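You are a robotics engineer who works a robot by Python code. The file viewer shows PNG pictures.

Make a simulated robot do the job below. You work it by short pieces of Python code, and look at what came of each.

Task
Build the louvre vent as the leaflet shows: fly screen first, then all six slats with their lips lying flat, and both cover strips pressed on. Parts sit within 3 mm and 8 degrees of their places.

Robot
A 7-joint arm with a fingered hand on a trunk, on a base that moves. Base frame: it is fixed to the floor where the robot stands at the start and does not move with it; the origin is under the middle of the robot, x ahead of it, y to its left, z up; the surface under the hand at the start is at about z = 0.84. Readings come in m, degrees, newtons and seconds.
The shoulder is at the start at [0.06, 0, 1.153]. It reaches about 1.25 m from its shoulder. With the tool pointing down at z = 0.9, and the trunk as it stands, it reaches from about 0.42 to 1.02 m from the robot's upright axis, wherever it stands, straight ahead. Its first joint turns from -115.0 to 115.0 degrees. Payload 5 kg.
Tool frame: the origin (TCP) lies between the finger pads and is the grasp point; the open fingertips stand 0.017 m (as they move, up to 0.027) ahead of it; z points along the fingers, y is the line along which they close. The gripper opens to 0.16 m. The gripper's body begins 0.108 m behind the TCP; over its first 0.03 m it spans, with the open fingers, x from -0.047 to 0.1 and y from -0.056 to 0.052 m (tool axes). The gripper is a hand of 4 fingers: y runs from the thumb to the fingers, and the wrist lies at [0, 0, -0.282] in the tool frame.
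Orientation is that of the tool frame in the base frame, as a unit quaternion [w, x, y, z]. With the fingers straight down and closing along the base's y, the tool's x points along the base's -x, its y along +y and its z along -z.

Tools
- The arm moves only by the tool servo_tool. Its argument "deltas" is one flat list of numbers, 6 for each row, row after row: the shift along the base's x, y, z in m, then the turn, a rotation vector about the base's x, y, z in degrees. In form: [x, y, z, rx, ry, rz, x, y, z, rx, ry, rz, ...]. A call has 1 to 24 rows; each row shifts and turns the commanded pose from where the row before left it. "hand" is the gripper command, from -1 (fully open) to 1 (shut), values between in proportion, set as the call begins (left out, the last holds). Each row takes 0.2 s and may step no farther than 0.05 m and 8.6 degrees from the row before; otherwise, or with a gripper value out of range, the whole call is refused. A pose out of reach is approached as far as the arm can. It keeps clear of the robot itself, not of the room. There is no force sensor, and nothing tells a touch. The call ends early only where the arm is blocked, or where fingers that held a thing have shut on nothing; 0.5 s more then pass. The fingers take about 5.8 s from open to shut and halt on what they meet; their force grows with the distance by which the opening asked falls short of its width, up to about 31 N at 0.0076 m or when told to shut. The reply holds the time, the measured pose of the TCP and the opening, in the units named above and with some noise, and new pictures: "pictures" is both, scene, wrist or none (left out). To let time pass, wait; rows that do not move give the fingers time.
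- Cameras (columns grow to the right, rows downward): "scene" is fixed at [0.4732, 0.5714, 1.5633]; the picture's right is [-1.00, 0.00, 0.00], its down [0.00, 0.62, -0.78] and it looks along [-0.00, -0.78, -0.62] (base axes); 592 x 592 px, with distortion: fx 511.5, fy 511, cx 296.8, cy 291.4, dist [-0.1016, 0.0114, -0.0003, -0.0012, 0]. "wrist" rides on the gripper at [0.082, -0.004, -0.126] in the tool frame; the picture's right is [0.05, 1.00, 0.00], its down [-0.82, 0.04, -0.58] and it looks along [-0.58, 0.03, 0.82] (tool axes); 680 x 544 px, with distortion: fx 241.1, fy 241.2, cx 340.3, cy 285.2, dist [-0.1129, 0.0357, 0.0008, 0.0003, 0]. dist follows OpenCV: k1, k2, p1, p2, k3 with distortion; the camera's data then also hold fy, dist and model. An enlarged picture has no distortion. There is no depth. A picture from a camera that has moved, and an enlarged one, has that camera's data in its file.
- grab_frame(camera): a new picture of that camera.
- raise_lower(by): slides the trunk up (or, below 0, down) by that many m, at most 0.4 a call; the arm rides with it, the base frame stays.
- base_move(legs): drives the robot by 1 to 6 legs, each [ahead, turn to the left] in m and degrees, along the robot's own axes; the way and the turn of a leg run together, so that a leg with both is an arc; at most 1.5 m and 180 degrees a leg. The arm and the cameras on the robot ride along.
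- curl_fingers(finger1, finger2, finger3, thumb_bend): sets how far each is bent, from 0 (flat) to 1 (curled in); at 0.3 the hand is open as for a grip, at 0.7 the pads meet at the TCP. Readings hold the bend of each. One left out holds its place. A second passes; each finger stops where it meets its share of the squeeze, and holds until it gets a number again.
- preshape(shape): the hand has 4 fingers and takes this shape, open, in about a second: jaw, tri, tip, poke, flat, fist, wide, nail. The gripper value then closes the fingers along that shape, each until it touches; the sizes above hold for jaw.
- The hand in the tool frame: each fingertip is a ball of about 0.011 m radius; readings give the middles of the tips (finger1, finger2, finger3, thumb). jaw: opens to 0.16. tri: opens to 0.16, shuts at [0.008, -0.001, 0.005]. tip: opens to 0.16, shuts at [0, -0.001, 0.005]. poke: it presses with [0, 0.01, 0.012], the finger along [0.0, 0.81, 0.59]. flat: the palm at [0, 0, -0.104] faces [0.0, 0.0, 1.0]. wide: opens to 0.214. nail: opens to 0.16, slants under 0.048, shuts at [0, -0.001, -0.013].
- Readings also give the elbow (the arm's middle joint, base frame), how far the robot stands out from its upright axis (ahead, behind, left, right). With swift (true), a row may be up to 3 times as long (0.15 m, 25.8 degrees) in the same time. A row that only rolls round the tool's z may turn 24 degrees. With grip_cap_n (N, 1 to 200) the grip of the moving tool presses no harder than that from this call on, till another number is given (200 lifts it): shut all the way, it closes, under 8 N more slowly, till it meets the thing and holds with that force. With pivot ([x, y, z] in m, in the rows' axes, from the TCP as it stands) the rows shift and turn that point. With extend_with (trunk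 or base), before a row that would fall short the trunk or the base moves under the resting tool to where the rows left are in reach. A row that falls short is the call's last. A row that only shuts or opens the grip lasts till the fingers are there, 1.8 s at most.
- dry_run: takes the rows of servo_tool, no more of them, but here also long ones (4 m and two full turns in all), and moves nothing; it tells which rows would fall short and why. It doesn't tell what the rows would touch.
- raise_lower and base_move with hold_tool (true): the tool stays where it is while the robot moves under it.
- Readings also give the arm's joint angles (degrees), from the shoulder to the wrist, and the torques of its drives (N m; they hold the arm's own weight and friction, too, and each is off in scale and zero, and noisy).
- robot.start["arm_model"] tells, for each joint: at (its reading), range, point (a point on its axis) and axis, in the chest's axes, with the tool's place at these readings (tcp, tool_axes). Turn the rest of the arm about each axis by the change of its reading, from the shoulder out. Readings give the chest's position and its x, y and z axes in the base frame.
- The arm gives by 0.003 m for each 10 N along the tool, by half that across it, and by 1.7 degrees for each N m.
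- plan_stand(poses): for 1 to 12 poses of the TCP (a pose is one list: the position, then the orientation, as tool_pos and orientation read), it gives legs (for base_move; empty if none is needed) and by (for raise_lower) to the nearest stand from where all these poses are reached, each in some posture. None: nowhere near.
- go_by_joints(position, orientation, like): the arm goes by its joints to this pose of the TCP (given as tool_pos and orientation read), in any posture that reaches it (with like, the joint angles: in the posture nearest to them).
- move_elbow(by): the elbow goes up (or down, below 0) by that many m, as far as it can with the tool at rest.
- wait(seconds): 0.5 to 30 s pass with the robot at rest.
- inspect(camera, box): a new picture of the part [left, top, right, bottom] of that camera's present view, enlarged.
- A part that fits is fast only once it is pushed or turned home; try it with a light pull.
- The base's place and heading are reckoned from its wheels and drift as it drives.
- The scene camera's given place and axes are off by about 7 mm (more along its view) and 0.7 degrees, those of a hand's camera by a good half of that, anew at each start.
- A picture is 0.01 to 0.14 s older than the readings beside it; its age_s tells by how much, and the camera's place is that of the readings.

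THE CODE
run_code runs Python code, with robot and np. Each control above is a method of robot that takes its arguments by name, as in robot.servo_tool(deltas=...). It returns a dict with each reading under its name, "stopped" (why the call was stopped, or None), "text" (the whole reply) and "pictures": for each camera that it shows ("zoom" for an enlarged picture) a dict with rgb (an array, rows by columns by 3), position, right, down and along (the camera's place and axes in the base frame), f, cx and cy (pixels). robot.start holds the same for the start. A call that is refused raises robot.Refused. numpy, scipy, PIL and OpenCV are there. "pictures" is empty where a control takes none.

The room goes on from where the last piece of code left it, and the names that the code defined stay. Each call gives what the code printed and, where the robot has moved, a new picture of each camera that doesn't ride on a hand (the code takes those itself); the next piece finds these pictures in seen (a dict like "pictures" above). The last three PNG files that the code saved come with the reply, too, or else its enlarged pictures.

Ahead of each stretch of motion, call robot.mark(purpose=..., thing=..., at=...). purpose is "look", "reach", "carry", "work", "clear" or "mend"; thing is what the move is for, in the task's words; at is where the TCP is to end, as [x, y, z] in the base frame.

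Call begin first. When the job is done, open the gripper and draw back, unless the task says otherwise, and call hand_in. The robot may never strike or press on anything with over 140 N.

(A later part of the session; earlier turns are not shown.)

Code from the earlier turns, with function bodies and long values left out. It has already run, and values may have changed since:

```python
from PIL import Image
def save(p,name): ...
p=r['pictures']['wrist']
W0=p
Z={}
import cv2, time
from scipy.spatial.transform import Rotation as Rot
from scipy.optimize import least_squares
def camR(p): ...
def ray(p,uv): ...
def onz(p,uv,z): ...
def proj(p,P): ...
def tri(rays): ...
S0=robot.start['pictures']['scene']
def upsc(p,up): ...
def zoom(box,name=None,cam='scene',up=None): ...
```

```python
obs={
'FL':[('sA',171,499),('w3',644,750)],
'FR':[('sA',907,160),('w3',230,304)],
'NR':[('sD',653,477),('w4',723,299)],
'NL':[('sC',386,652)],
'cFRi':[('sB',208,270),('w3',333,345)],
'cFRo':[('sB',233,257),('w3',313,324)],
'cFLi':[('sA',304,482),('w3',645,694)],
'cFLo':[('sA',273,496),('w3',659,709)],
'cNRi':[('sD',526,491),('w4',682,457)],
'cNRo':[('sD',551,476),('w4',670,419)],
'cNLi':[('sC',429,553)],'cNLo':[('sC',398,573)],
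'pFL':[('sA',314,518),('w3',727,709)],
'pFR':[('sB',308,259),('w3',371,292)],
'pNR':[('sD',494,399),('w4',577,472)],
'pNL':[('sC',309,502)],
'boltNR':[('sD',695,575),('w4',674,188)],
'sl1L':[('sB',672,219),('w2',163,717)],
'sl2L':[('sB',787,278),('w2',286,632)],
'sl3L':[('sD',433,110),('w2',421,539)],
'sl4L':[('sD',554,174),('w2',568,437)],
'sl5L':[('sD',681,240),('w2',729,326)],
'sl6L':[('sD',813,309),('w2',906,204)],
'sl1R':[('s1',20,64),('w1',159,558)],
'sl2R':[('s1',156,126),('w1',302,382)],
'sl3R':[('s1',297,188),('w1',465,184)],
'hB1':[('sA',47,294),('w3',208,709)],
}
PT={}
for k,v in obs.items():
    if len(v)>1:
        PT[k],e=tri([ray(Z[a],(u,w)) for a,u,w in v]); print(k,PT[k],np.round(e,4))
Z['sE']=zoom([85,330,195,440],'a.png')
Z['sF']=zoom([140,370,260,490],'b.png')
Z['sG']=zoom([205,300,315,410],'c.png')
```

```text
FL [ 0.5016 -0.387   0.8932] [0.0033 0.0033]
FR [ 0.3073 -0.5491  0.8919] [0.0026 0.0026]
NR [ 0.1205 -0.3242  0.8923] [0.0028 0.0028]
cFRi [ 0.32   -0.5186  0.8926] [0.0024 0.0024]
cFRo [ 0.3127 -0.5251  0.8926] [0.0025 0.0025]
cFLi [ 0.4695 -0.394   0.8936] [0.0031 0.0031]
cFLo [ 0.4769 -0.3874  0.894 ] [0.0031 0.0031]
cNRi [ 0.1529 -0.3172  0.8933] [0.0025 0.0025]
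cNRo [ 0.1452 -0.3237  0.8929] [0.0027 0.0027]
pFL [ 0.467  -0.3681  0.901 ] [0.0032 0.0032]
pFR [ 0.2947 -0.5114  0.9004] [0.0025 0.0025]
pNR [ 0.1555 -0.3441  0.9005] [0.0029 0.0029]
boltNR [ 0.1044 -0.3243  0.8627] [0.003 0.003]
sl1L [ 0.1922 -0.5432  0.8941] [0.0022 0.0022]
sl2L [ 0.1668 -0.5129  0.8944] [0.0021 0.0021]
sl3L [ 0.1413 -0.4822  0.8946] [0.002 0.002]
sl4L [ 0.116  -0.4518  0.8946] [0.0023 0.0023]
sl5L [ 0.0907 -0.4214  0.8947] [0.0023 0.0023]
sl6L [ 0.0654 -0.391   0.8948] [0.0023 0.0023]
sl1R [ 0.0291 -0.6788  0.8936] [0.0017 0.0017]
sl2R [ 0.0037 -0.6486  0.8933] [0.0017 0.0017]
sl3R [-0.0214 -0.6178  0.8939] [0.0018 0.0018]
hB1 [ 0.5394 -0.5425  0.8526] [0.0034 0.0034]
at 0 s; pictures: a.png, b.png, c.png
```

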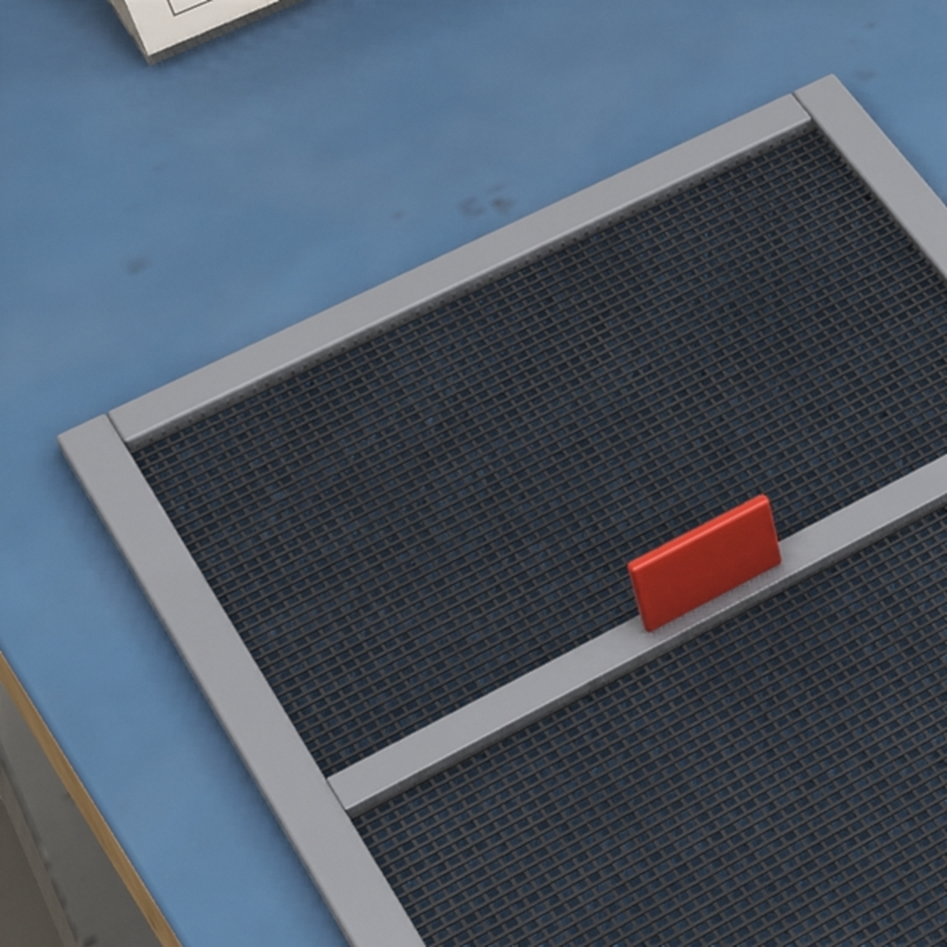

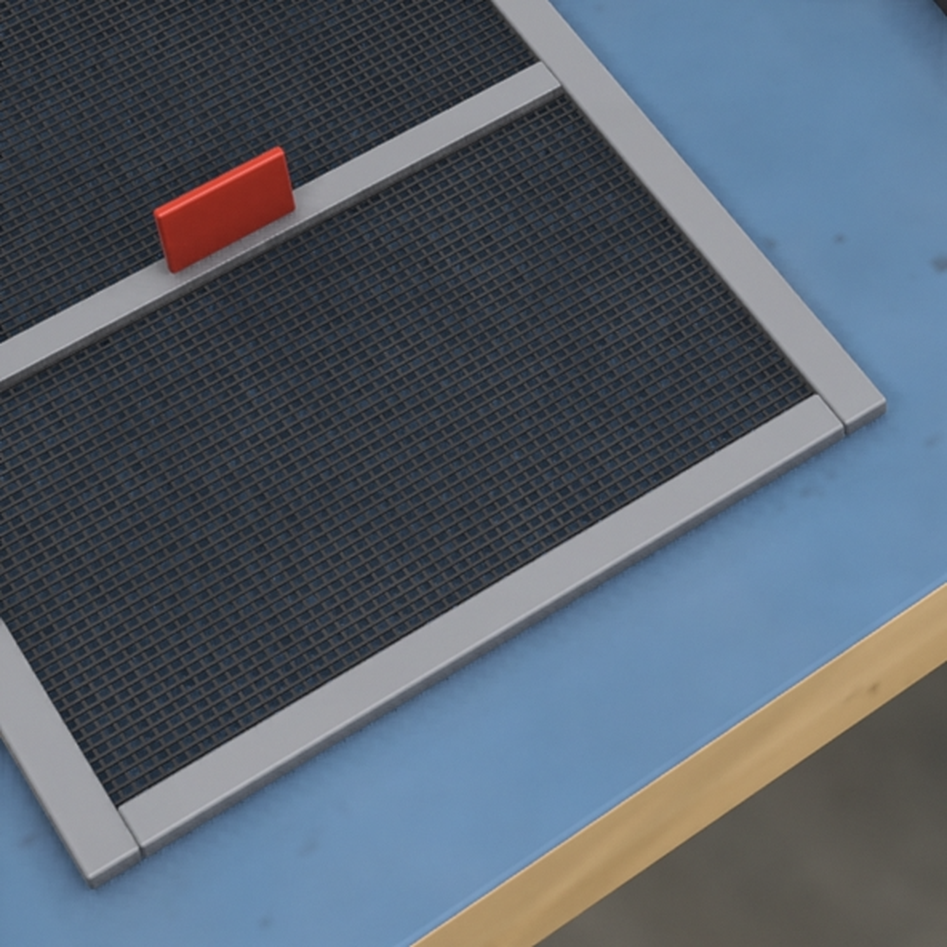

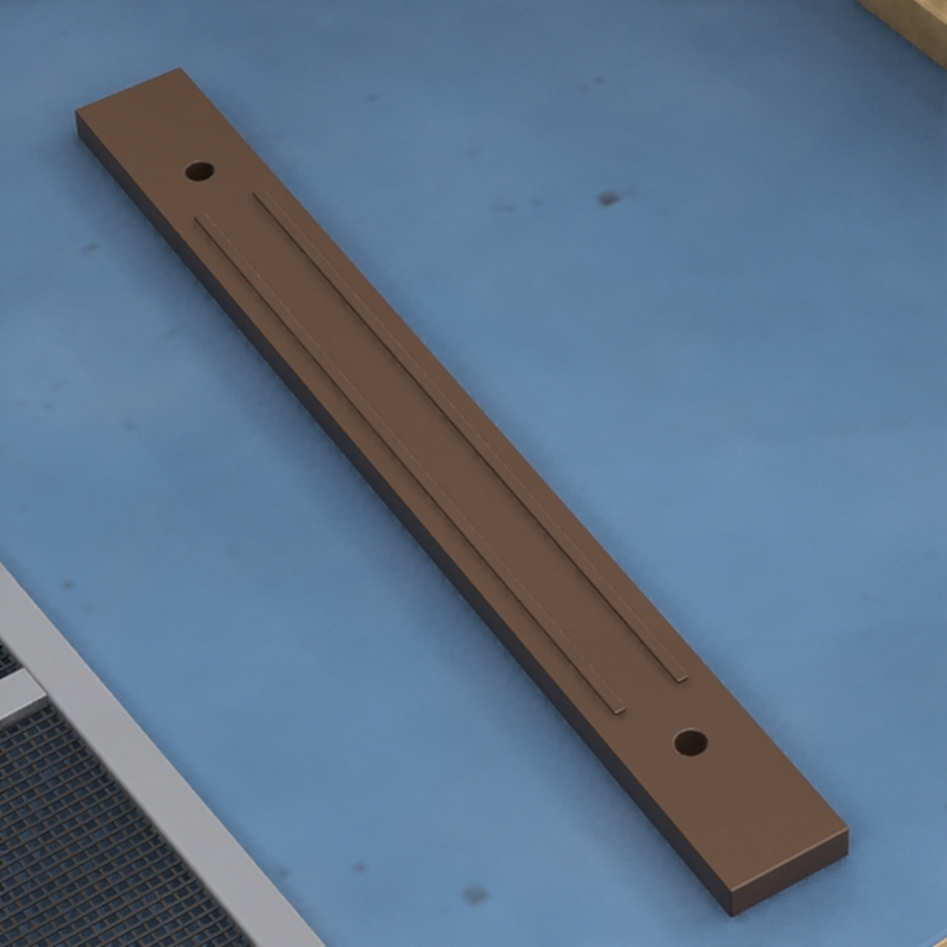

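```python
th=np.radians(39.75); V=np.array([np.cos(th),np.sin(th),0]); U=np.array([np.sin(th),-np.cos(th),0]); ZZ=np.array([0,0,1.])
B=np.array([U,V,ZZ]).T
def uv(P): return np.array(P)@B
def xyz(q): return B@np.array(q,float)
zt=0.8955
for k in ['FL','FR','NL','NR','cFLi','cFRi','cNLi','cNRi','cFLo','cFRo','cNLo','cNRo']:
    a,u_,v_=obs[k][0]; print(k,uv(onz(Z[a],(u_,v_),zt)))
for k in ['pFL','pFR','pNL','pNR']:
    a,u_,v_=obs[k][0]; print(k,uv(onz(Z[a],(u_,v_),zt+.008)))
scr={'FL':('sE',58,438),'FR':('sE',833,74),'NR':('sF',886,402),'NL':('sF',89,880)}
for k,(a,u_,v_) in scr.items(): print('scr',k,uv(onz(Z[a],(u_,v_),0.852)))
for n,q in dict(tabL=(648,631),tabR=(781,563)).items(): print(n,uv(onz(Z['sE'],q,0.852)))
for n,q in dict(tabL=(631,566),tabR=(766,497)).items(): print(n,uv(onz(Z['sE'],q,0.872)))
for q in [(75,111),(180,68),(849,829),(732,891),(199,171),(691,742)]: print('stripA',uv(onz(Z['sG'],q,0.855)))
def onplane(p,q,n,c):
    o,d=ray(p,q); return o+d*((c-o@n)/(d@n))
vi=uv(onz(Z['sB'],(208,270),zt))[1]
for q in [(270,422),(277,434),(367,364),(392,375),(370,481),(377,494),(473,426),(498,437),(807,741),(815,755),(194,419)]: print('slot',q,uv(onplane(Z['sB'],q,V,vi)))
def Rtool(tilt,opt=1):
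    t=np.radians(tilt); z=U*np.sin(t)-ZZ*np.cos(t); x=-V*opt; y=np.cross(z,x); return np.array([x,y,z]).T
def quat(R): q=Rot.from_matrix(R).as_quat(); return [float(q[3]),float(q[0]),float(q[1]),float(q[2])]
def q2R(q): return Rot.from_quat([q[1],q[2],q[3],q[0]]).as_matrix()
for opt in (1,-1):
    poses=[list(xyz(q))+quat(Rtool(t,opt)) for q,t in [((0.34,-0.305,0.885),0),((0.54,-0.305,0.885),0),((0.32,0.01,0.94),45),((0.54,0.01,0.91),45)]]
    print(opt,robot.plan_stand(poses=poses)['text'])
    print(opt,robot.plan_stand(poses=poses+[list(xyz((0.757,-0.045,0.85)))+quat(Rtool(0,opt)),list(xyz((0.46,0.53,0.865)))+quat(Rtool(0,opt))])['text'])
```

```text
FL [0.6205 0.1391 0.8955]
FR [ 0.6182 -0.1113  0.8955]
NL [0.3282 0.1414 0.8955]
NR [ 0.3264 -0.109   0.8955]
cFLi [0.6054 0.1098 0.8955]
cFRi [ 0.6034 -0.0828  0.8955]
cNLi [0.3438 0.1115 0.8955]
cNRi [ 0.3422 -0.0814  0.8955]
cFLo [0.6056 0.1194 0.8955]
cFRo [ 0.6038 -0.0926  0.8955]
cNLo [0.3436 0.1213 0.8955]
cNRo [ 0.3421 -0.0907  0.8955]
pFL [0.5834 0.125  0.9035]
pFR [ 0.5816 -0.0973  0.9035]
pNL [0.3657 0.1264 0.9035]
pNR [ 0.3643 -0.0954  0.9035]
scr FL [0.587  0.6241 0.852 ]
scr FR [0.5792 0.4342 0.852 ]
scr NR [0.3213 0.4448 0.852 ]
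scr NL [0.3294 0.6343 0.852 ]
tabL [0.4553 0.5494 0.852 ]
tabR [0.4535 0.5187 0.852 ]
tabL [0.4562 0.5491 0.872 ]
tabR [0.4547 0.5183 0.872 ]
stripA [0.601  0.3445 0.855 ]
stripA [0.5981 0.3154 0.855 ]
stripA [0.3066 0.3439 0.855 ]
stripA [0.3096 0.3726 0.855 ]
stripA [0.5628 0.3333 0.855 ]
stripA [0.3457 0.3543 0.855 ]
slot (270, 422) [ 0.5765 -0.0828  0.8609]
slot (277, 434) [ 0.5737 -0.0828  0.8586]
slot (367, 364) [ 0.5455 -0.0828  0.8945]
slot (392, 375) [ 0.5368 -0.0828  0.8954]
slot (370, 481) [ 0.54   -0.0828  0.8609]
slot (377, 494) [ 0.5372 -0.0828  0.8583]
slot (473, 426) [ 0.5086 -0.0828  0.8941]
slot (498, 437) [ 0.5002 -0.0828  0.895 ]
slot (807, 741) [ 0.3941 -0.0828  0.8603]
slot (815, 755) [ 0.3912 -0.0828  0.8577]
slot (194, 419) [ 0.6038 -0.0828  0.8481]
1 legs: []
by: 0.4
1 legs: []
by: 0.4
-1 legs: []
by: 0.4
-1 legs: [[0.075, 0.0]]
by: 0.4
at 0 s; pictures: scene
```

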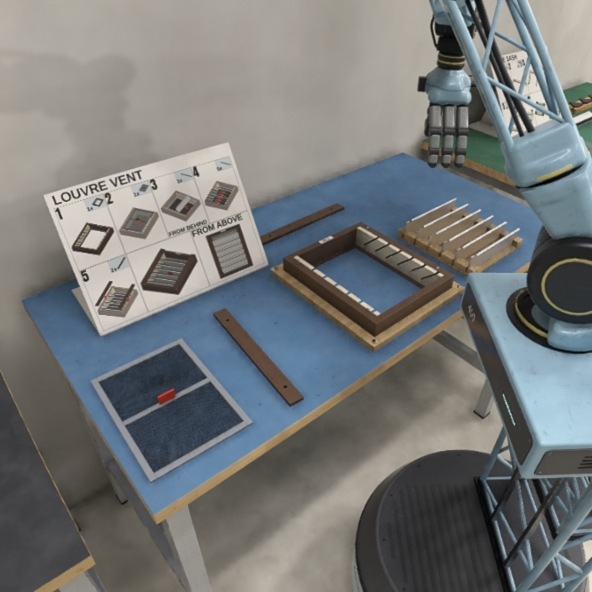

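```python
AM=robot.start['arm_model']; q0=np.array(AM['at']); rng=np.array(AM['range']); AP=np.array(AM['point']); AX=np.array(AM['axis'])
def fk(q,full=False):
    R=np.eye(3); t=np.zeros(3); pts=[]; axs=[]
    for i in range(7):
        pts.append(R@AP[i]+t); axs.append(R@AX[i])
        Ri=Rot.from_rotvec(AX[i]/np.linalg.norm(AX[i])*np.radians(q[i]-q0[i])).as_matrix()
        t=t+R@(AP[i]-Ri@AP[i]); R=R@Ri
    P=R@np.array(AM['tcp'])+t; Rt=R@np.array(AM['tool_axes']).T
    return (P,Rt,np.array(pts),np.array(axs)) if full else (P,Rt)
def ik(P,R,qi,w=0.003):
    mid=rng.mean(1); half=(rng[:,1]-rng[:,0])/2
    def f(q):
        p,r=fk(q); return np.r_[(p-P)*10,Rot.from_matrix(r@R.T).as_rotvec()*3,w*((q-mid)/half)**3*5]
    s=least_squares(f,np.clip(qi,rng[:,0]+.1,rng[:,1]-.1),bounds=(rng[:,0],rng[:,1]),max_nfev=100); return s.x,np.linalg.norm(s.fun[:6])
for opt in (1,):
  for h in (0.3,0.4,0.48):
    q=q0.copy(); ch=np.array([0,0,1.153+h])
    for pos,t in [((0.455,0.53,0.865),0),((0.473,0.015,0.865),0),((0.54,-0.305,0.885),0),((0.34,-0.305,0.885),0),((0.34,-0.305,0.96),0),((0.51,0.015,0.93),45),((0.42,0.015,0.93),45),((0.35,0.015,0.9),45),((0.32,0.015,0.94),45)]:
        q,e=ik(xyz(pos)-ch,Rtool(t,opt),q); pts=fk(q,True)[2]+ch
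        print(opt,h,pos,t,np.round(q),round(e,3),'elb',np.round(pts[3],2),'wr',np.round(pts[5],2))
```

```text
1 0.3 (0.455, 0.53, 0.865) 0 [-32.  83. -44.  96. -94. -43.  -9.] 0.0 elb [0.5  0.24 1.48] wr [ 0.7  -0.01  1.15]
1 0.3 (0.473, 0.015, 0.865) 0 [  9.  86. -44. 123. -64. -50. -90.] 0.0 elb [ 0.55 -0.11  1.46] wr [ 0.31 -0.35  1.15]
1 0.3 (0.54, -0.305, 0.885) 0 [ 44.  88. -53. 101. -84. -54. -96.] 0.0 elb [ 0.4  -0.37  1.44] wr [ 0.11 -0.61  1.17]
1 0.3 (0.34, -0.305, 0.885) 0 [  44.   97.  -56.  122.  -65.  -66. -123.] 0.0 elb [ 0.39 -0.37  1.37] wr [-0.02 -0.46  1.17]
1 0.3 (0.34, -0.305, 0.96) 0 [  45.   87.  -59.  127.  -73.  -63. -125.] 0.0 elb [ 0.38 -0.38  1.46] wr [-0.02 -0.46  1.24]
1 0.3 (0.51, 0.015, 0.93) 45 [  -9.  103.  -41.  138.    4.  -79. -106.] 0.0 elb [0.54 0.05 1.31] wr [ 0.21 -0.23  1.13]
1 0.3 (0.42, 0.015, 0.93) 45 [-37. 121. -32. 145.  17. -79. -79.] 0.0 elb [0.4  0.23 1.17] wr [ 0.15 -0.16  1.13]
1 0.3 (0.35, 0.015, 0.9) 45 [-52. 123. -18. 145.  28. -74. -74.] 0.0 elb [0.31 0.31 1.15] wr [ 0.11 -0.11  1.1 ]
1 0.3 (0.32, 0.015, 0.94) 45 [-44. 120. -13. 147.  36. -80. -84.] 0.279 elb [0.36 0.28 1.17] wr [ 0.08 -0.08  1.11]
1 0.4 (0.455, 0.53, 0.865) 0 [-29.  92. -40.  87. -90. -40.  -8.] 0.0 elb [0.51 0.22 1.5 ] wr [ 0.7  -0.01  1.15]
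1 0.4 (0.473, 0.015, 0.865) 0 [  9.  97. -40. 114. -57. -50. -88.] 0.0 elb [ 0.54 -0.1   1.46] wr [ 0.31 -0.35  1.15]
1 0.4 (0.54, -0.305, 0.885) 0 [ 45.  98. -51.  93. -77. -52. -95.] 0.0 elb [ 0.38 -0.37  1.46] wr [ 0.11 -0.61  1.17]
1 0.4 (0.34, -0.305, 0.885) 0 [  43.  107.  -53.  113.  -57.  -65. -119.] 0.0 elb [ 0.38 -0.35  1.38] wr [-0.02 -0.46  1.17]
1 0.4 (0.34, -0.305, 0.96) 0 [  44.  100.  -56.  120.  -62.  -67. -122.] 0.0 elb [ 0.39 -0.36  1.44] wr [-0.02 -0.46  1.24]
1 0.4 (0.51, 0.015, 0.93) 45 [ -13.  113.  -36.  127.   12.  -73. -102.] 0.0 elb [0.5  0.08 1.32] wr [ 0.21 -0.23  1.13]
1 0.4 (0.42, 0.015, 0.93) 45 [-36. 123. -27. 133.  23. -72. -86.] 0.0 elb [0.4  0.22 1.25] wr [ 0.15 -0.16  1.13]
1 0.4 (0.35, 0.015, 0.9) 45 [-49. 125. -15. 132.  33. -68. -84.] 0.0 elb [0.32 0.28 1.23] wr [ 0.11 -0.11  1.1 ]
1 0.4 (0.32, 0.015, 0.94) 45 [-55. 123. -11. 138.  35. -69. -79.] 0.0 elb [0.29 0.32 1.24] wr [ 0.09 -0.08  1.14]
1 0.48 (0.455, 0.53, 0.865) 0 [-27. 100. -39.  78. -89. -38.  -5.] 0.0 elb [0.5  0.2  1.51] wr [ 0.7  -0.01  1.15]
1 0.48 (0.473, 0.015, 0.865) 0 [ 10. 104. -37. 105. -54. -47. -87.] 0.0 elb [ 0.52 -0.11  1.48] wr [ 0.31 -0.35  1.15]
1 0.48 (0.54, -0.305, 0.885) 0 [ 47. 105. -49.  84. -75. -49. -93.] 0.0 elb [ 0.36 -0.37  1.48] wr [ 0.11 -0.61  1.17]
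1 0.48 (0.34, -0.305, 0.885) 0 [  44.  114.  -50.  104.  -53.  -62. -117.] 0.0 elb [ 0.36 -0.33  1.41] wr [-0.02 -0.46  1.17]
1 0.48 (0.34, -0.305, 0.96) 0 [  43.  108.  -53.  112.  -56.  -65. -119.] 0.0 elb [ 0.38 -0.34  1.46] wr [-0.02 -0.46  1.24]
1 0.48 (0.51, 0.015, 0.93) 45 [ -14.  119.  -33.  117.   17.  -68. -104.] 0.0 elb [0.47 0.08 1.36] wr [ 0.21 -0.23  1.13]
1 0.48 (0.42, 0.015, 0.93) 45 [-32. 125. -24. 123.  27. -68. -94.] 0.0 elb [0.39 0.19 1.31] wr [ 0.15 -0.16  1.13]
1 0.48 (0.35, 0.015, 0.9) 45 [-45. 128. -14. 121.  37. -64. -92.] 0.0 elb [0.33 0.25 1.29] wr [ 0.11 -0.11  1.1 ]
1 0.48 (0.32, 0.015, 0.94) 45 [-52. 126. -10. 128.  39. -64. -87.] 0.0 elb [0.3 0.3 1.3] wr [ 0.09 -0.08  1.14]
at 0 s; pictures: none, as the robot has not moved
```

```python
for d in (0.3,):
  for h in (0.0,):
    q=q0.copy(); ch=np.array([-d,0,1.153+h])
    for pos,t in [((0.54,-0.305,0.885),0),((0.34,-0.305,0.885),0),((0.34,-0.305,0.96),0),((0.51,0.015,0.93),45),((0.42,0.015,0.93),45),((0.35,0.015,0.9),45),((0.32,0.015,0.94),45),((0.757,-0.045,0.85),0)]:
        q,e=ik(xyz(pos)-ch,Rtool(t,1),q); pts=fk(q,True)[2]+ch
        print(d,h,pos,t,np.round(q),round(e,3),'elb',np.round(pts[3],2),'wr',np.round(pts[5],2))
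for i in range(4):
    r=robot.grab_frame(camera='wrist'); p=r['pictures']['wrist']; print([k for k in r],p['position'],p['right'],p['along'])
p=robot.start['pictures']['wrist'];print(p['position'],p['right'],p['along'])
print(r['text'])
zz=zoom([480,0,680,200],'a.png',cam='wrist')
for P in [(-0.35,0,0),(-0.6,0,0),(-0.3,-0.33,0),(-0.5,-0.2,0),(-0.5,0.2,0)]: print(P,proj(zz,P),proj(S0,P))
zoom([400,20,560,180],'b.png')
zoom([400,330,592,592],'c.png')
```

```text
0.3 0.0 (0.54, -0.305, 0.885) 0 [  18.   69.  -70.   97. -110.  -69.  -56.] 0.0 elb [ 0.2  -0.18  1.32] wr [ 0.11 -0.61  1.17]
0.3 0.0 (0.34, -0.305, 0.885) 0 [   9.   59.  -71.  127. -107.  -58.  -76.] 0.0 elb [ 0.18 -0.11  1.4 ] wr [-0.02 -0.46  1.17]
0.3 0.0 (0.34, -0.305, 0.96) 0 [   5.   55.  -80.  126. -115.  -64.  -71.] 0.0 elb [ 0.17 -0.08  1.43] wr [-0.02 -0.46  1.24]
0.3 0.0 (0.51, 0.015, 0.93) 45 [-27.  65. -70. 127. -47. -36. -80.] 0.0 elb [0.18 0.18 1.35] wr [ 0.21 -0.23  1.13]
0.3 0.0 (0.42, 0.015, 0.93) 45 [-38.  66. -73. 138. -42. -39. -81.] 0.0 elb [0.15 0.25 1.35] wr [ 0.15 -0.16  1.13]
0.3 0.0 (0.35, 0.015, 0.9) 45 [-45.  71. -71. 146. -35. -43. -81.] 0.0 elb [0.12 0.31 1.31] wr [ 0.11 -0.11  1.1 ]
0.3 0.0 (0.32, 0.015, 0.94) 45 [ -34.   37.  -53.  147.    6.  -24. -140.] 0.142 elb [0.05 0.15 1.54] wr [ 0.11 -0.09  1.14]
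0.3 0.0 (0.757, -0.045, 0.85) 0 [  59.   80.   58.   44.  -59.   76. -152.] 0.0 elb [ 0.04 -0.41  1.22] wr [ 0.45 -0.61  1.13]
['stopped', 'text', 'taken', 'pictures'] [ 0.0565 -0.5703  1.2198] [-0.0502  0.9988 -0.0007] [ 0.5748  0.0283 -0.8178]
['stopped', 'text', 'taken', 'pictures'] [ 0.0565 -0.5703  1.2198] [-0.0502  0.9988 -0.0007] [ 0.5748  0.0283 -0.8178]
['stopped', 'text', 'taken', 'pictures'] [ 0.0565 -0.5703  1.2198] [-0.0502  0.9988 -0.0007] [ 0.5748  0.0283 -0.8178]
['stopped', 'text', 'taken', 'pictures'] [ 0.0565 -0.5703  1.2198] [-0.0502  0.9988 -0.0007] [ 0.5748  0.0283 -0.8178]
[ 0.0565 -0.5703  1.2198] [-0.0502  0.9988 -0.0007] [ 0.5748  0.0283 -0.8178]
taken
(-0.35, 0, 0) [243.6221  -4.0475] [572.1124 580.567 ]
(-0.6, 0, 0) [ 413.3814 -549.489 ] [648.0872 574.3146]
(-0.3, -0.33, 0) [-142.3894   54.1318] [522.9752 483.9881]
(-0.5, -0.2, 0) [  85.0575 -326.8419] [592.9883 516.4215]
(-0.5, 0.2, 0) [ 584.9432 -281.924 ] [646.5377 647.0476]
at 0 s; pictures: a.png, b.png, c.png
```

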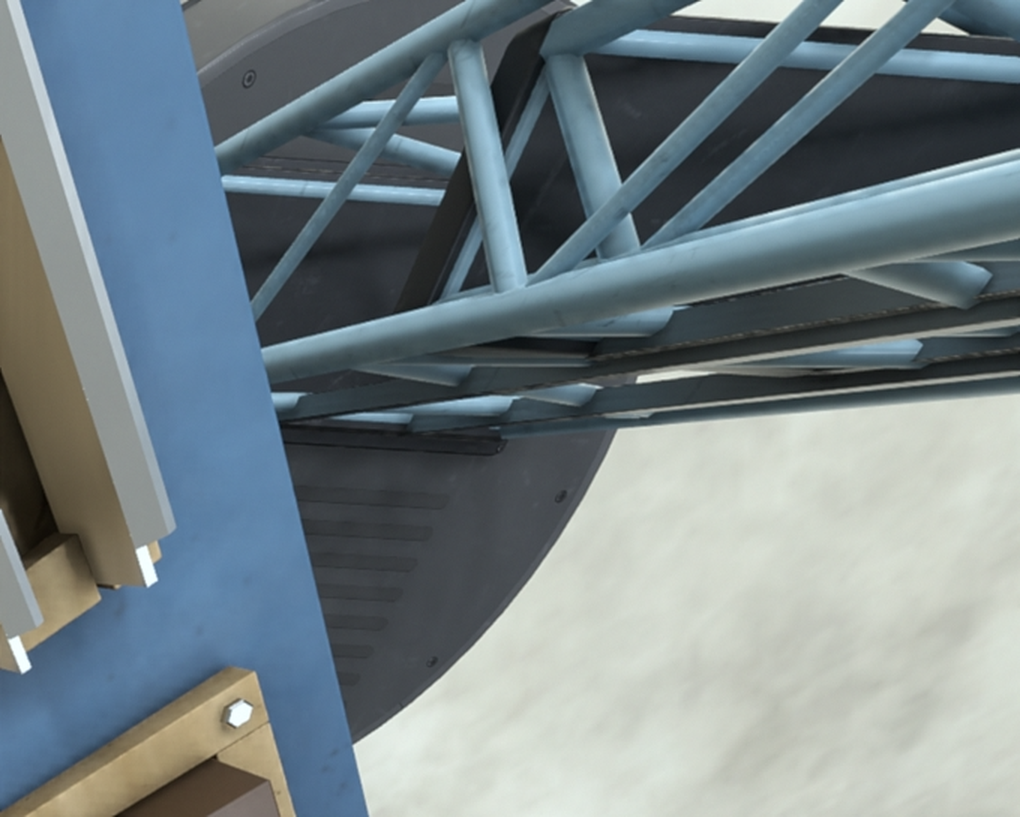

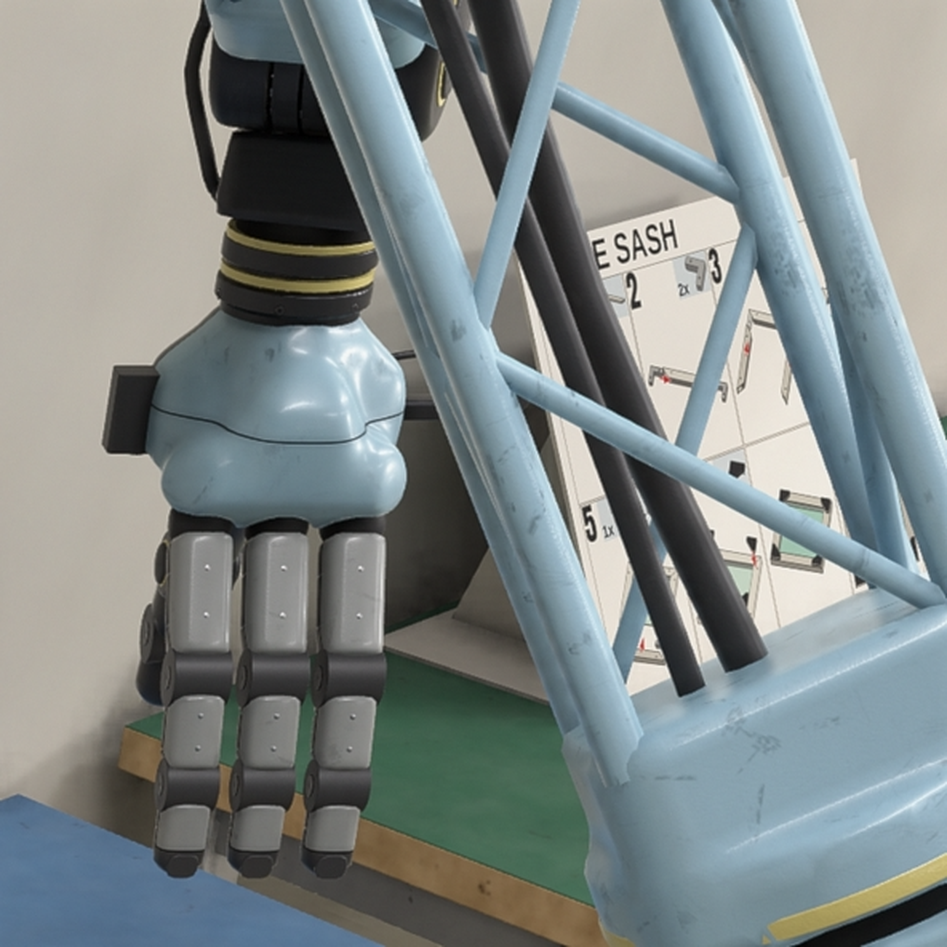

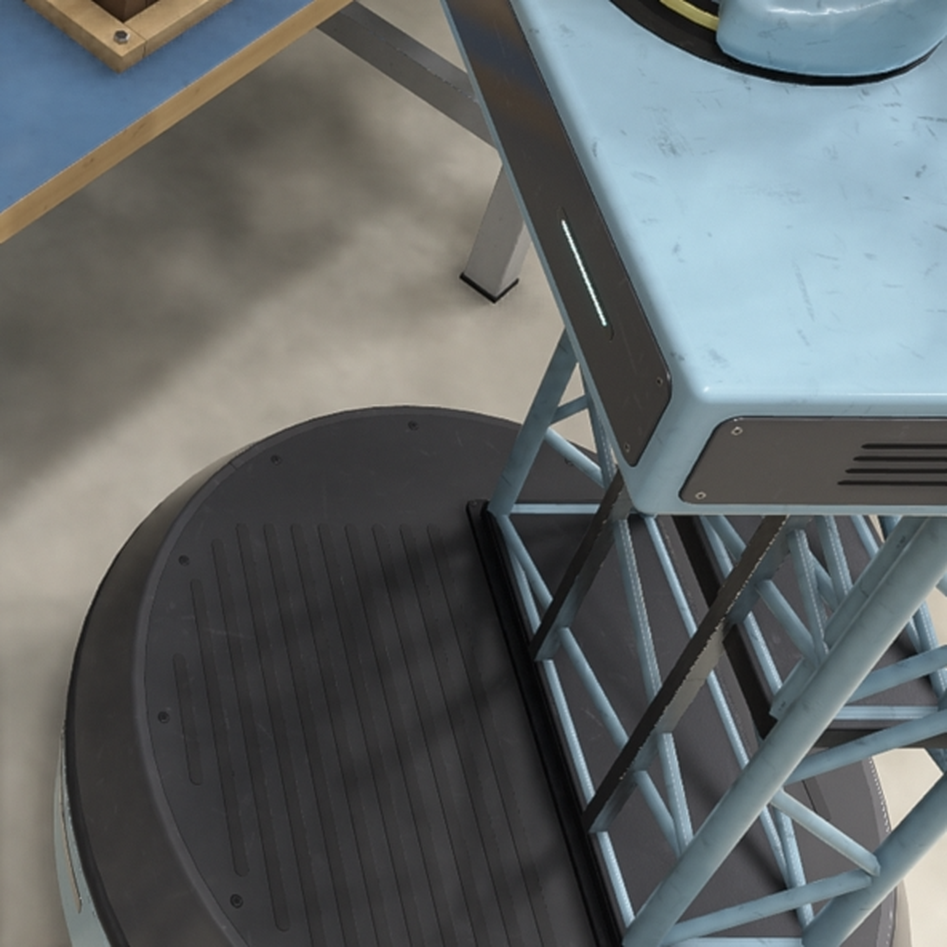

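```python
from scipy.spatial.transform import Slerp
from scipy.interpolate import CubicSpline
ST=dict(P=np.array([0.1381,-0.5661,1.0952]),R=np.diag([-1.,1,-1]),r=robot.start)
LOG=[]
def Rz(a): return Rot.from_euler('z',a,degrees=True).as_matrix()
def report(r):
    ST['r']=r; LOG.append((ST['P'].copy(),ST['R'].copy(),{k:v for k,v in r.items() if k!='pictures'}))
    P=np.array(r['tool_pos']); R=q2R(r['orientation'])
    print('t',r['t'],'stop',r['stopped'],'uvz',uv(P),'err mm',np.round(uv(P-ST['P'])*1000,1),'rot',np.round(uv(Rot.from_matrix(R@ST['R'].T).as_rotvec(degrees=True)),2),'w',r['width'])
    print('  tips',r['fingertips'],'bend',r['bend']); print('  q',r['joint angles'],'tq',r['joint torques'],'chest',r['chest position'])
def rows_from(poses):
    P,R=ST['P'],ST['R']; rows=[]
    for p,r in poses:
        rows.append(np.r_[p-P,Rot.from_matrix(r@R.T).as_rotvec(degrees=True)]); P,R=p,r
    return np.array(rows)
def line(P,R=None,step=0.035,rstep=6,n=None,P0=None,R0=None,ease=True):
    P0=ST['P'] if P0 is None else P0; R0=ST['R'] if R0 is None else R0; R=R0 if R is None else R
    rv=Rot.from_matrix(R@R0.T).as_rotvec()
    if n is None: n=int(max(1,np.ceil(max(np.linalg.norm(P-P0)/step,np.degrees(np.linalg.norm(rv))/rstep)*(1.3 if ease else 1))))
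    s=np.arange(1,n+1)/n
    if ease: s=0.4*s+0.6*(3*s*s-2*s**3)
    return [(P0+(P-P0)*a,Rot.from_rotvec(rv*a).as_matrix()@R0) for a in s]
def run(poses,dry=False,**kw):
    rows=rows_from(poses); assert len(rows)<=24,len(rows)
    d=[float(x) for x in rows.ravel()]
    if dry: r=robot.dry_run(deltas=d); print(r['text']); return r
    r=robot.servo_tool(deltas=d,**kw); ST['P'],ST['R']=poses[-1][0].copy(),poses[-1][1].copy(); report(r); return r
def hand(w): return float(1-2*w/0.16)
def mark(purpose,thing,P): robot.mark(purpose=purpose,thing=thing,at=[float(round(x,4)) for x in P])
def wrist(name=None):
    p=robot.grab_frame(camera='wrist')['pictures']['wrist']; p['cam']='wrist'
    if name: save(upsc(p,1.5),name)
    return p
ps=line(xyz((0.49,0.045,1.03)),Rtool(0))
run(ps,dry=True)
mark('reach','fly screen',xyz((0.455,0.534,0.87)))
report(robot.preshape(shape='tip'))
run(ps,hand=hand(0.03))
W={'0':W0}; W['1']=wrist('a.png')
```

```text
every row is in reach
fingertips at the last pose, as now bent (base frame): [[0.267, -0.298, 1.023], [0.29, -0.279, 1.023], [0.314, -0.26, 1.023], [0.407, -0.419, 1.026]]
t 0.9 stop None uvz [ 0.5234 -0.2557  1.0951] err mm [-0.2  0.1 -0.1] rot [-0.09  0.07  0.  ] w 0.16
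  tips [[0.0306, 0.1241, -0.0135], [0.0001, 0.0899, 0.0077], [-0.0301, 0.1242, -0.0143], [-0.0002, -0.0932, 0.004]] bend [0.02, 0.3, 0.02, 0.25]
  q [28.5, 33.0, -70.6, 111.3, -144.4, -61.8, -24.4] tq [-0.07, -24.16, -14.4, -8.61, -0.09, -0.12, 0.05] chest [-0.0007, 0.0003, 1.1533]
t 3.8 stop None uvz [0.4894 0.0443 1.031 ] err mm [-0.6 -0.7  1. ] rot [-0.15 -0.07 -0.23] w 0.0314
  tips [[0.03, 0.1196, -0.01], [-0.0002, 0.0227, 0.0064], [-0.0298, 0.1197, -0.0093], [0.0002, -0.0312, 0.0037]] bend [0.05, 0.64, 0.05, 0.61]
  q [-11.9, 23.7, -72.3, 130.9, -148.0, -46.2, -31.8] tq [-1.26, -16.49, -9.47, -7.21, -0.03, -0.12, 0.09] chest [-0.0009, 0.0004, 1.153]
at 4 s; pictures: scene, a.png
```

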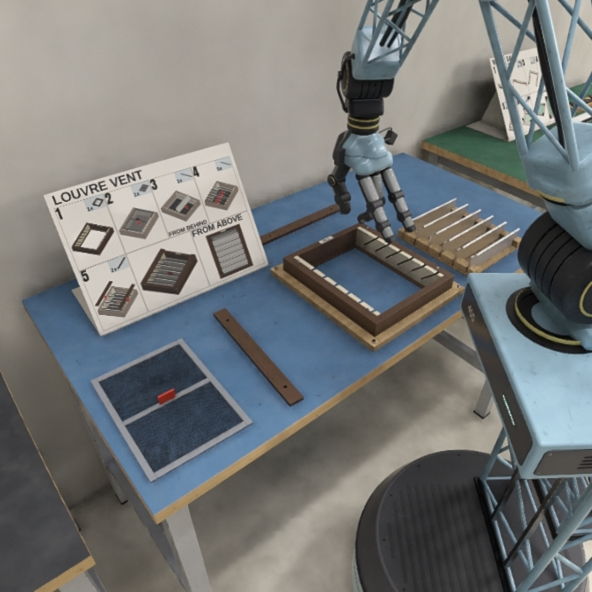

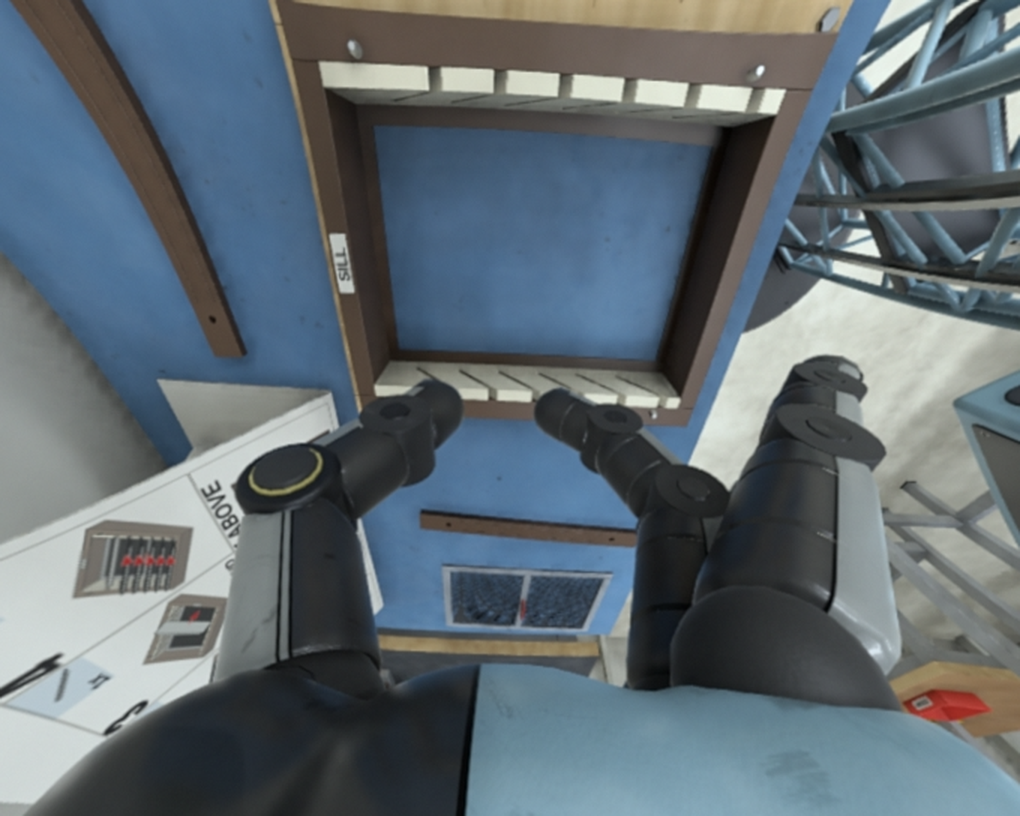

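```python
def tiles(cam,box,size=None):
    w,h=(116,93) if cam=='wrist' else (100,100)
    if size: w,h=size
    l,t,r_,b=box; nx=int(np.ceil((r_-l-w)/(w*.9)))+1; ny=int(np.ceil((b-t-h)/(h*.9)))+1; out=[]
    for y in np.linspace(t,max(t,b-h),max(ny,1)):
        for x in np.linspace(l,max(l,r_-w),max(nx,1)):
            out.append(robot.inspect(camera=cam,box=[int(x),int(y),int(x)+w,int(y)+h])['pictures']['zoom'])
    return out
def mosaic(ts,f,cam):
    ex=np.array([[(0-t['cx'])/t['f'],(0-t['cy'])/t['f'],(t['rgb'].shape[1]-1-t['cx'])/t['f'],(t['rgb'].shape[0]-1-t['cy'])/t['f']] for t in ts])
    x0,y0=ex[:,:2].min(0); x1,y1=ex[:,2:].max(0); Wd,H=int((x1-x0)*f),int((y1-y0)*f); cx,cy=-x0*f,-y0*f
    img=np.zeros((H,Wd,3),np.uint8)
    for t,e in sorted(zip(ts,ex),key=lambda a:a[0]['f']):
        a,b,c,d=int(e[0]*f+cx)+4,int(e[1]*f+cy)+4,min(Wd,int(e[2]*f+cx)-3),min(H,int(e[3]*f+cy)-3); s=t['f']/f
        M=np.array([[s,0,(a-cx)*s+t['cx']],[0,s,(b-cy)*s+t['cy']]])
        img[b:d,a:c]=cv2.warpAffine(t['rgb'],M,(c-a,d-b),flags=cv2.INTER_CUBIC|cv2.WARP_INVERSE_MAP,borderMode=cv2.BORDER_REPLICATE)
    Ps=np.array([t['position'] for t in ts]); Rs=Rot.from_matrix([camR(t) for t in ts]); Rm=Rs.mean().as_matrix()
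    print('tiles',len(ts),'uniq',len(np.unique(Ps,axis=0)),'pos sd mm',Ps.std(0)*1000,'rot sd',(Rs*Rs.mean().inv()).as_rotvec(degrees=True).std(0))
    return dict(rgb=img,f=f,cx=cx,cy=cy,position=Ps.mean(0),right=Rm[:,0],down=Rm[:,1],along=Rm[:,2],cam=cam,Ps=Ps,Rs=Rs,cmd=(ST['P'].copy(),ST['R'].copy()),read={k:v for k,v in ST['r'].items() if k!='pictures'})
M={}
t0=time.time(); M['1']=mosaic(tiles('wrist',[0,0,600,440]),1100,'wrist'); print(time.time()-t0,M['1']['rgb'].shape)
print(M['1']['Ps'][::3],W['1']['position'])
def crop(p,c,w,h=None,up=1,name=None):
    h=h or w; l,t=int(c[0]-w/2),int(c[1]-h/2); q=dict(p); q['rgb']=np.array(Image.fromarray(p['rgb']).crop((l,t,l+w,t+h))); q['cx']=p['cx']-l; q['cy']=p['cy']-t
    if up!=1: q=upsc(q,up)
    if name: save(q,name)
    return q
save(upsc(M['1'],0.35),'a.png')
def rect(p,O,ea,eb,ra,rb,s,name=None,grid=0.01,lab=1000):
    a=np.arange(ra[0],ra[1],s*np.sign(ra[1]-ra[0])); b=np.arange(rb[0],rb[1],s*np.sign(rb[1]-rb[0])); A,Bb=np.meshgrid(a,b)
    P=O+A.reshape(-1,1)*ea+Bb.reshape(-1,1)*eb; q=proj(p,P).astype(np.float32)
    im=cv2.remap(p['rgb'],q[:,0].reshape(A.shape),q[:,1].reshape(A.shape),cv2.INTER_CUBIC)
    if grid:
        ov=im.copy()
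        for g in np.arange(np.ceil(min(ra)/grid),max(ra)/grid):
            x=int(round(abs(g*grid-ra[0])/s)); cv2.line(ov,(x,0),(x,im.shape[0]),(255,255,0),1)
        for g in np.arange(np.ceil(min(rb)/grid),max(rb)/grid):
            y=int(round(abs(g*grid-rb[0])/s)); cv2.line(ov,(0,y),(im.shape[1],y),(255,255,0),1)
        im=cv2.addWeighted(im,.72,ov,.28,0)
        for g in np.arange(np.ceil(min(ra)/grid),max(ra)/grid):
            x=int(round(abs(g*grid-ra[0])/s)); cv2.putText(im,'%g'%round(g*grid*lab,1),(x+2,12),0,.38,(255,60,60),1)
        for g in np.arange(np.ceil(min(rb)/grid),max(rb)/grid):
            y=int(round(abs(g*grid-rb[0])/s)); cv2.putText(im,'%g'%round(g*grid*lab,1),(2,y-2),0,.38,(255,60,60),1)
    if name: Image.fromarray(im).save(name)
    return im
def gam(p,g=0.6):
    q=dict(p); q['rgb']=cv2.LUT(p['rgb'],(255*(np.arange(256)/255)**g).astype(np.uint8)); return q
Pt=np.array(ST['r']['tool_pos']); Rt=q2R(ST['r']['orientation'])
print(Rt.T@(W['1']['position']-Pt), Rt.T@camR(W['1']))
_=rect(gam(M['1']),Pt+Rt[:,0]*0.0,Rt[:,1],Rt[:,2],(-.1,.1),(-.09,.03),0.00018,'b.png')
_=rect(gam(M['1']),Pt+Rt[:,0]*0.012,Rt[:,1],Rt[:,2],(-.1,.1),(-.09,.03),0.00018,'c.png')
```

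```text
tiles 36 uniq 1 pos sd mm [0. 0. 0.] rot sd [0. 0. 0.]
24.674007177352905 (2209, 2985, 3)
[[ 0.2868 -0.4029  1.155 ]
 [ 0.2868 -0.4029  1.155 ]
 [ 0.2868 -0.4029  1.155 ]
 [ 0.2868 -0.4029  1.155 ]
 [ 0.2868 -0.4029  1.155 ]
 [ 0.2868 -0.4029  1.155 ]
 [ 0.2868 -0.4029  1.155 ]
 [ 0.2868 -0.4029  1.155 ]
 [ 0.2868 -0.4029  1.155 ]
 [ 0.2868 -0.4029  1.155 ]
 [ 0.2868 -0.4029  1.155 ]
 [ 0.2868 -0.4029  1.155 ]] [ 0.2868 -0.4029  1.155 ]
[ 0.0817 -0.0042 -0.1238] [[ 0.051  -0.814  -0.5785]
 [ 0.9987  0.0412  0.03  ]
 [-0.0006 -0.5793  0.8151]]
at 4 s; pictures: a.png, b.png, c.png
```

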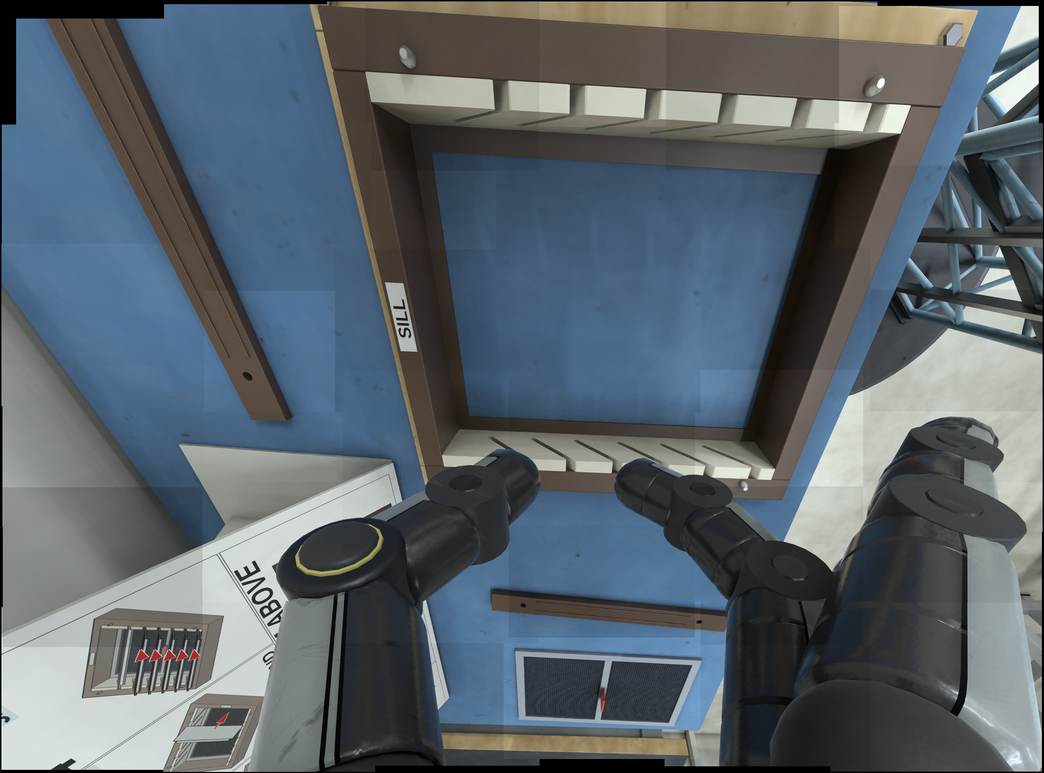

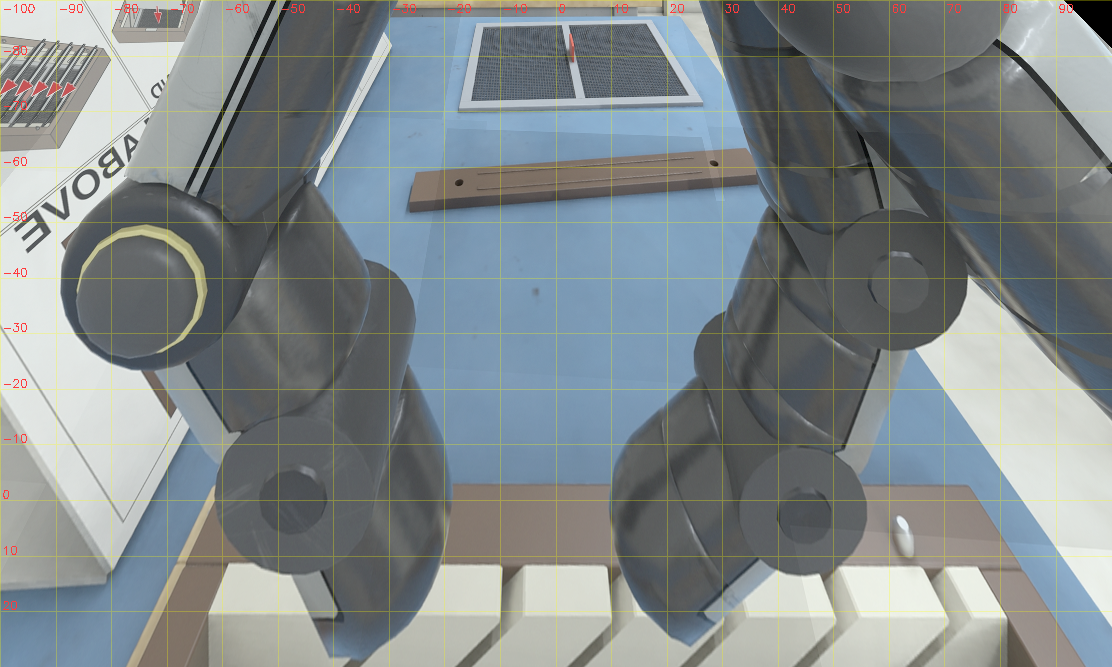

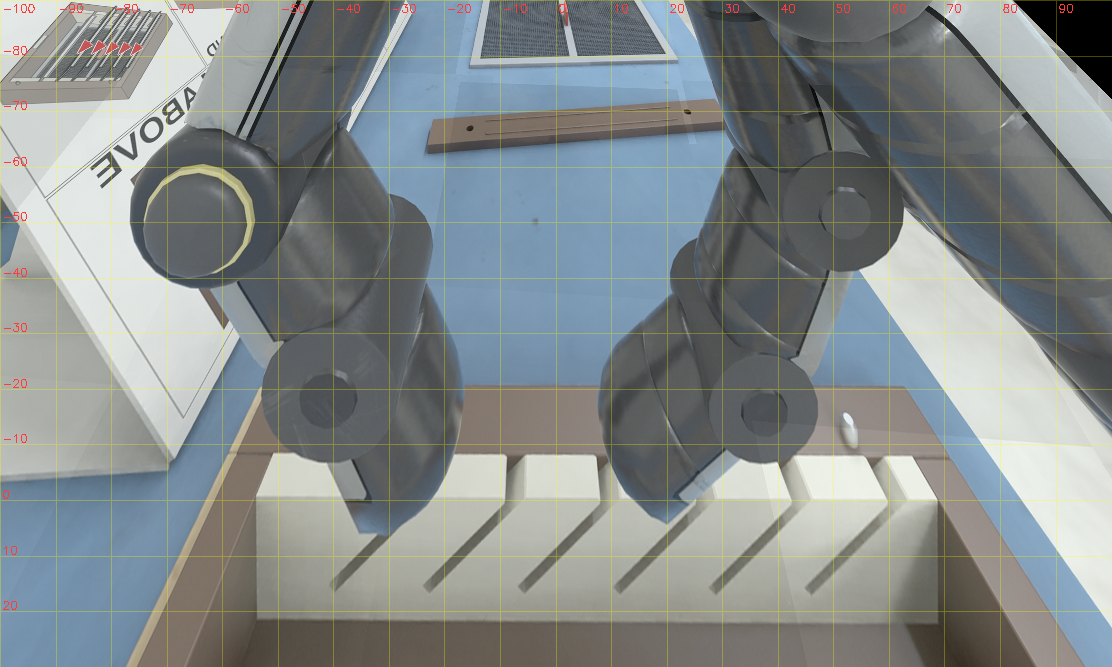

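```python
m=gam(M['1'],0.8)
Z['1a']=crop(m,(1400,330),1100,660,name='a.png')
Z['1b']=crop(m,(2330,330),1100,660,name='b.png')
Z['1c']=crop(m,(1740,1300),1160,400,name='c.png')
```

```text
at 4 s; pictures: a.png, b.png, c.png
```

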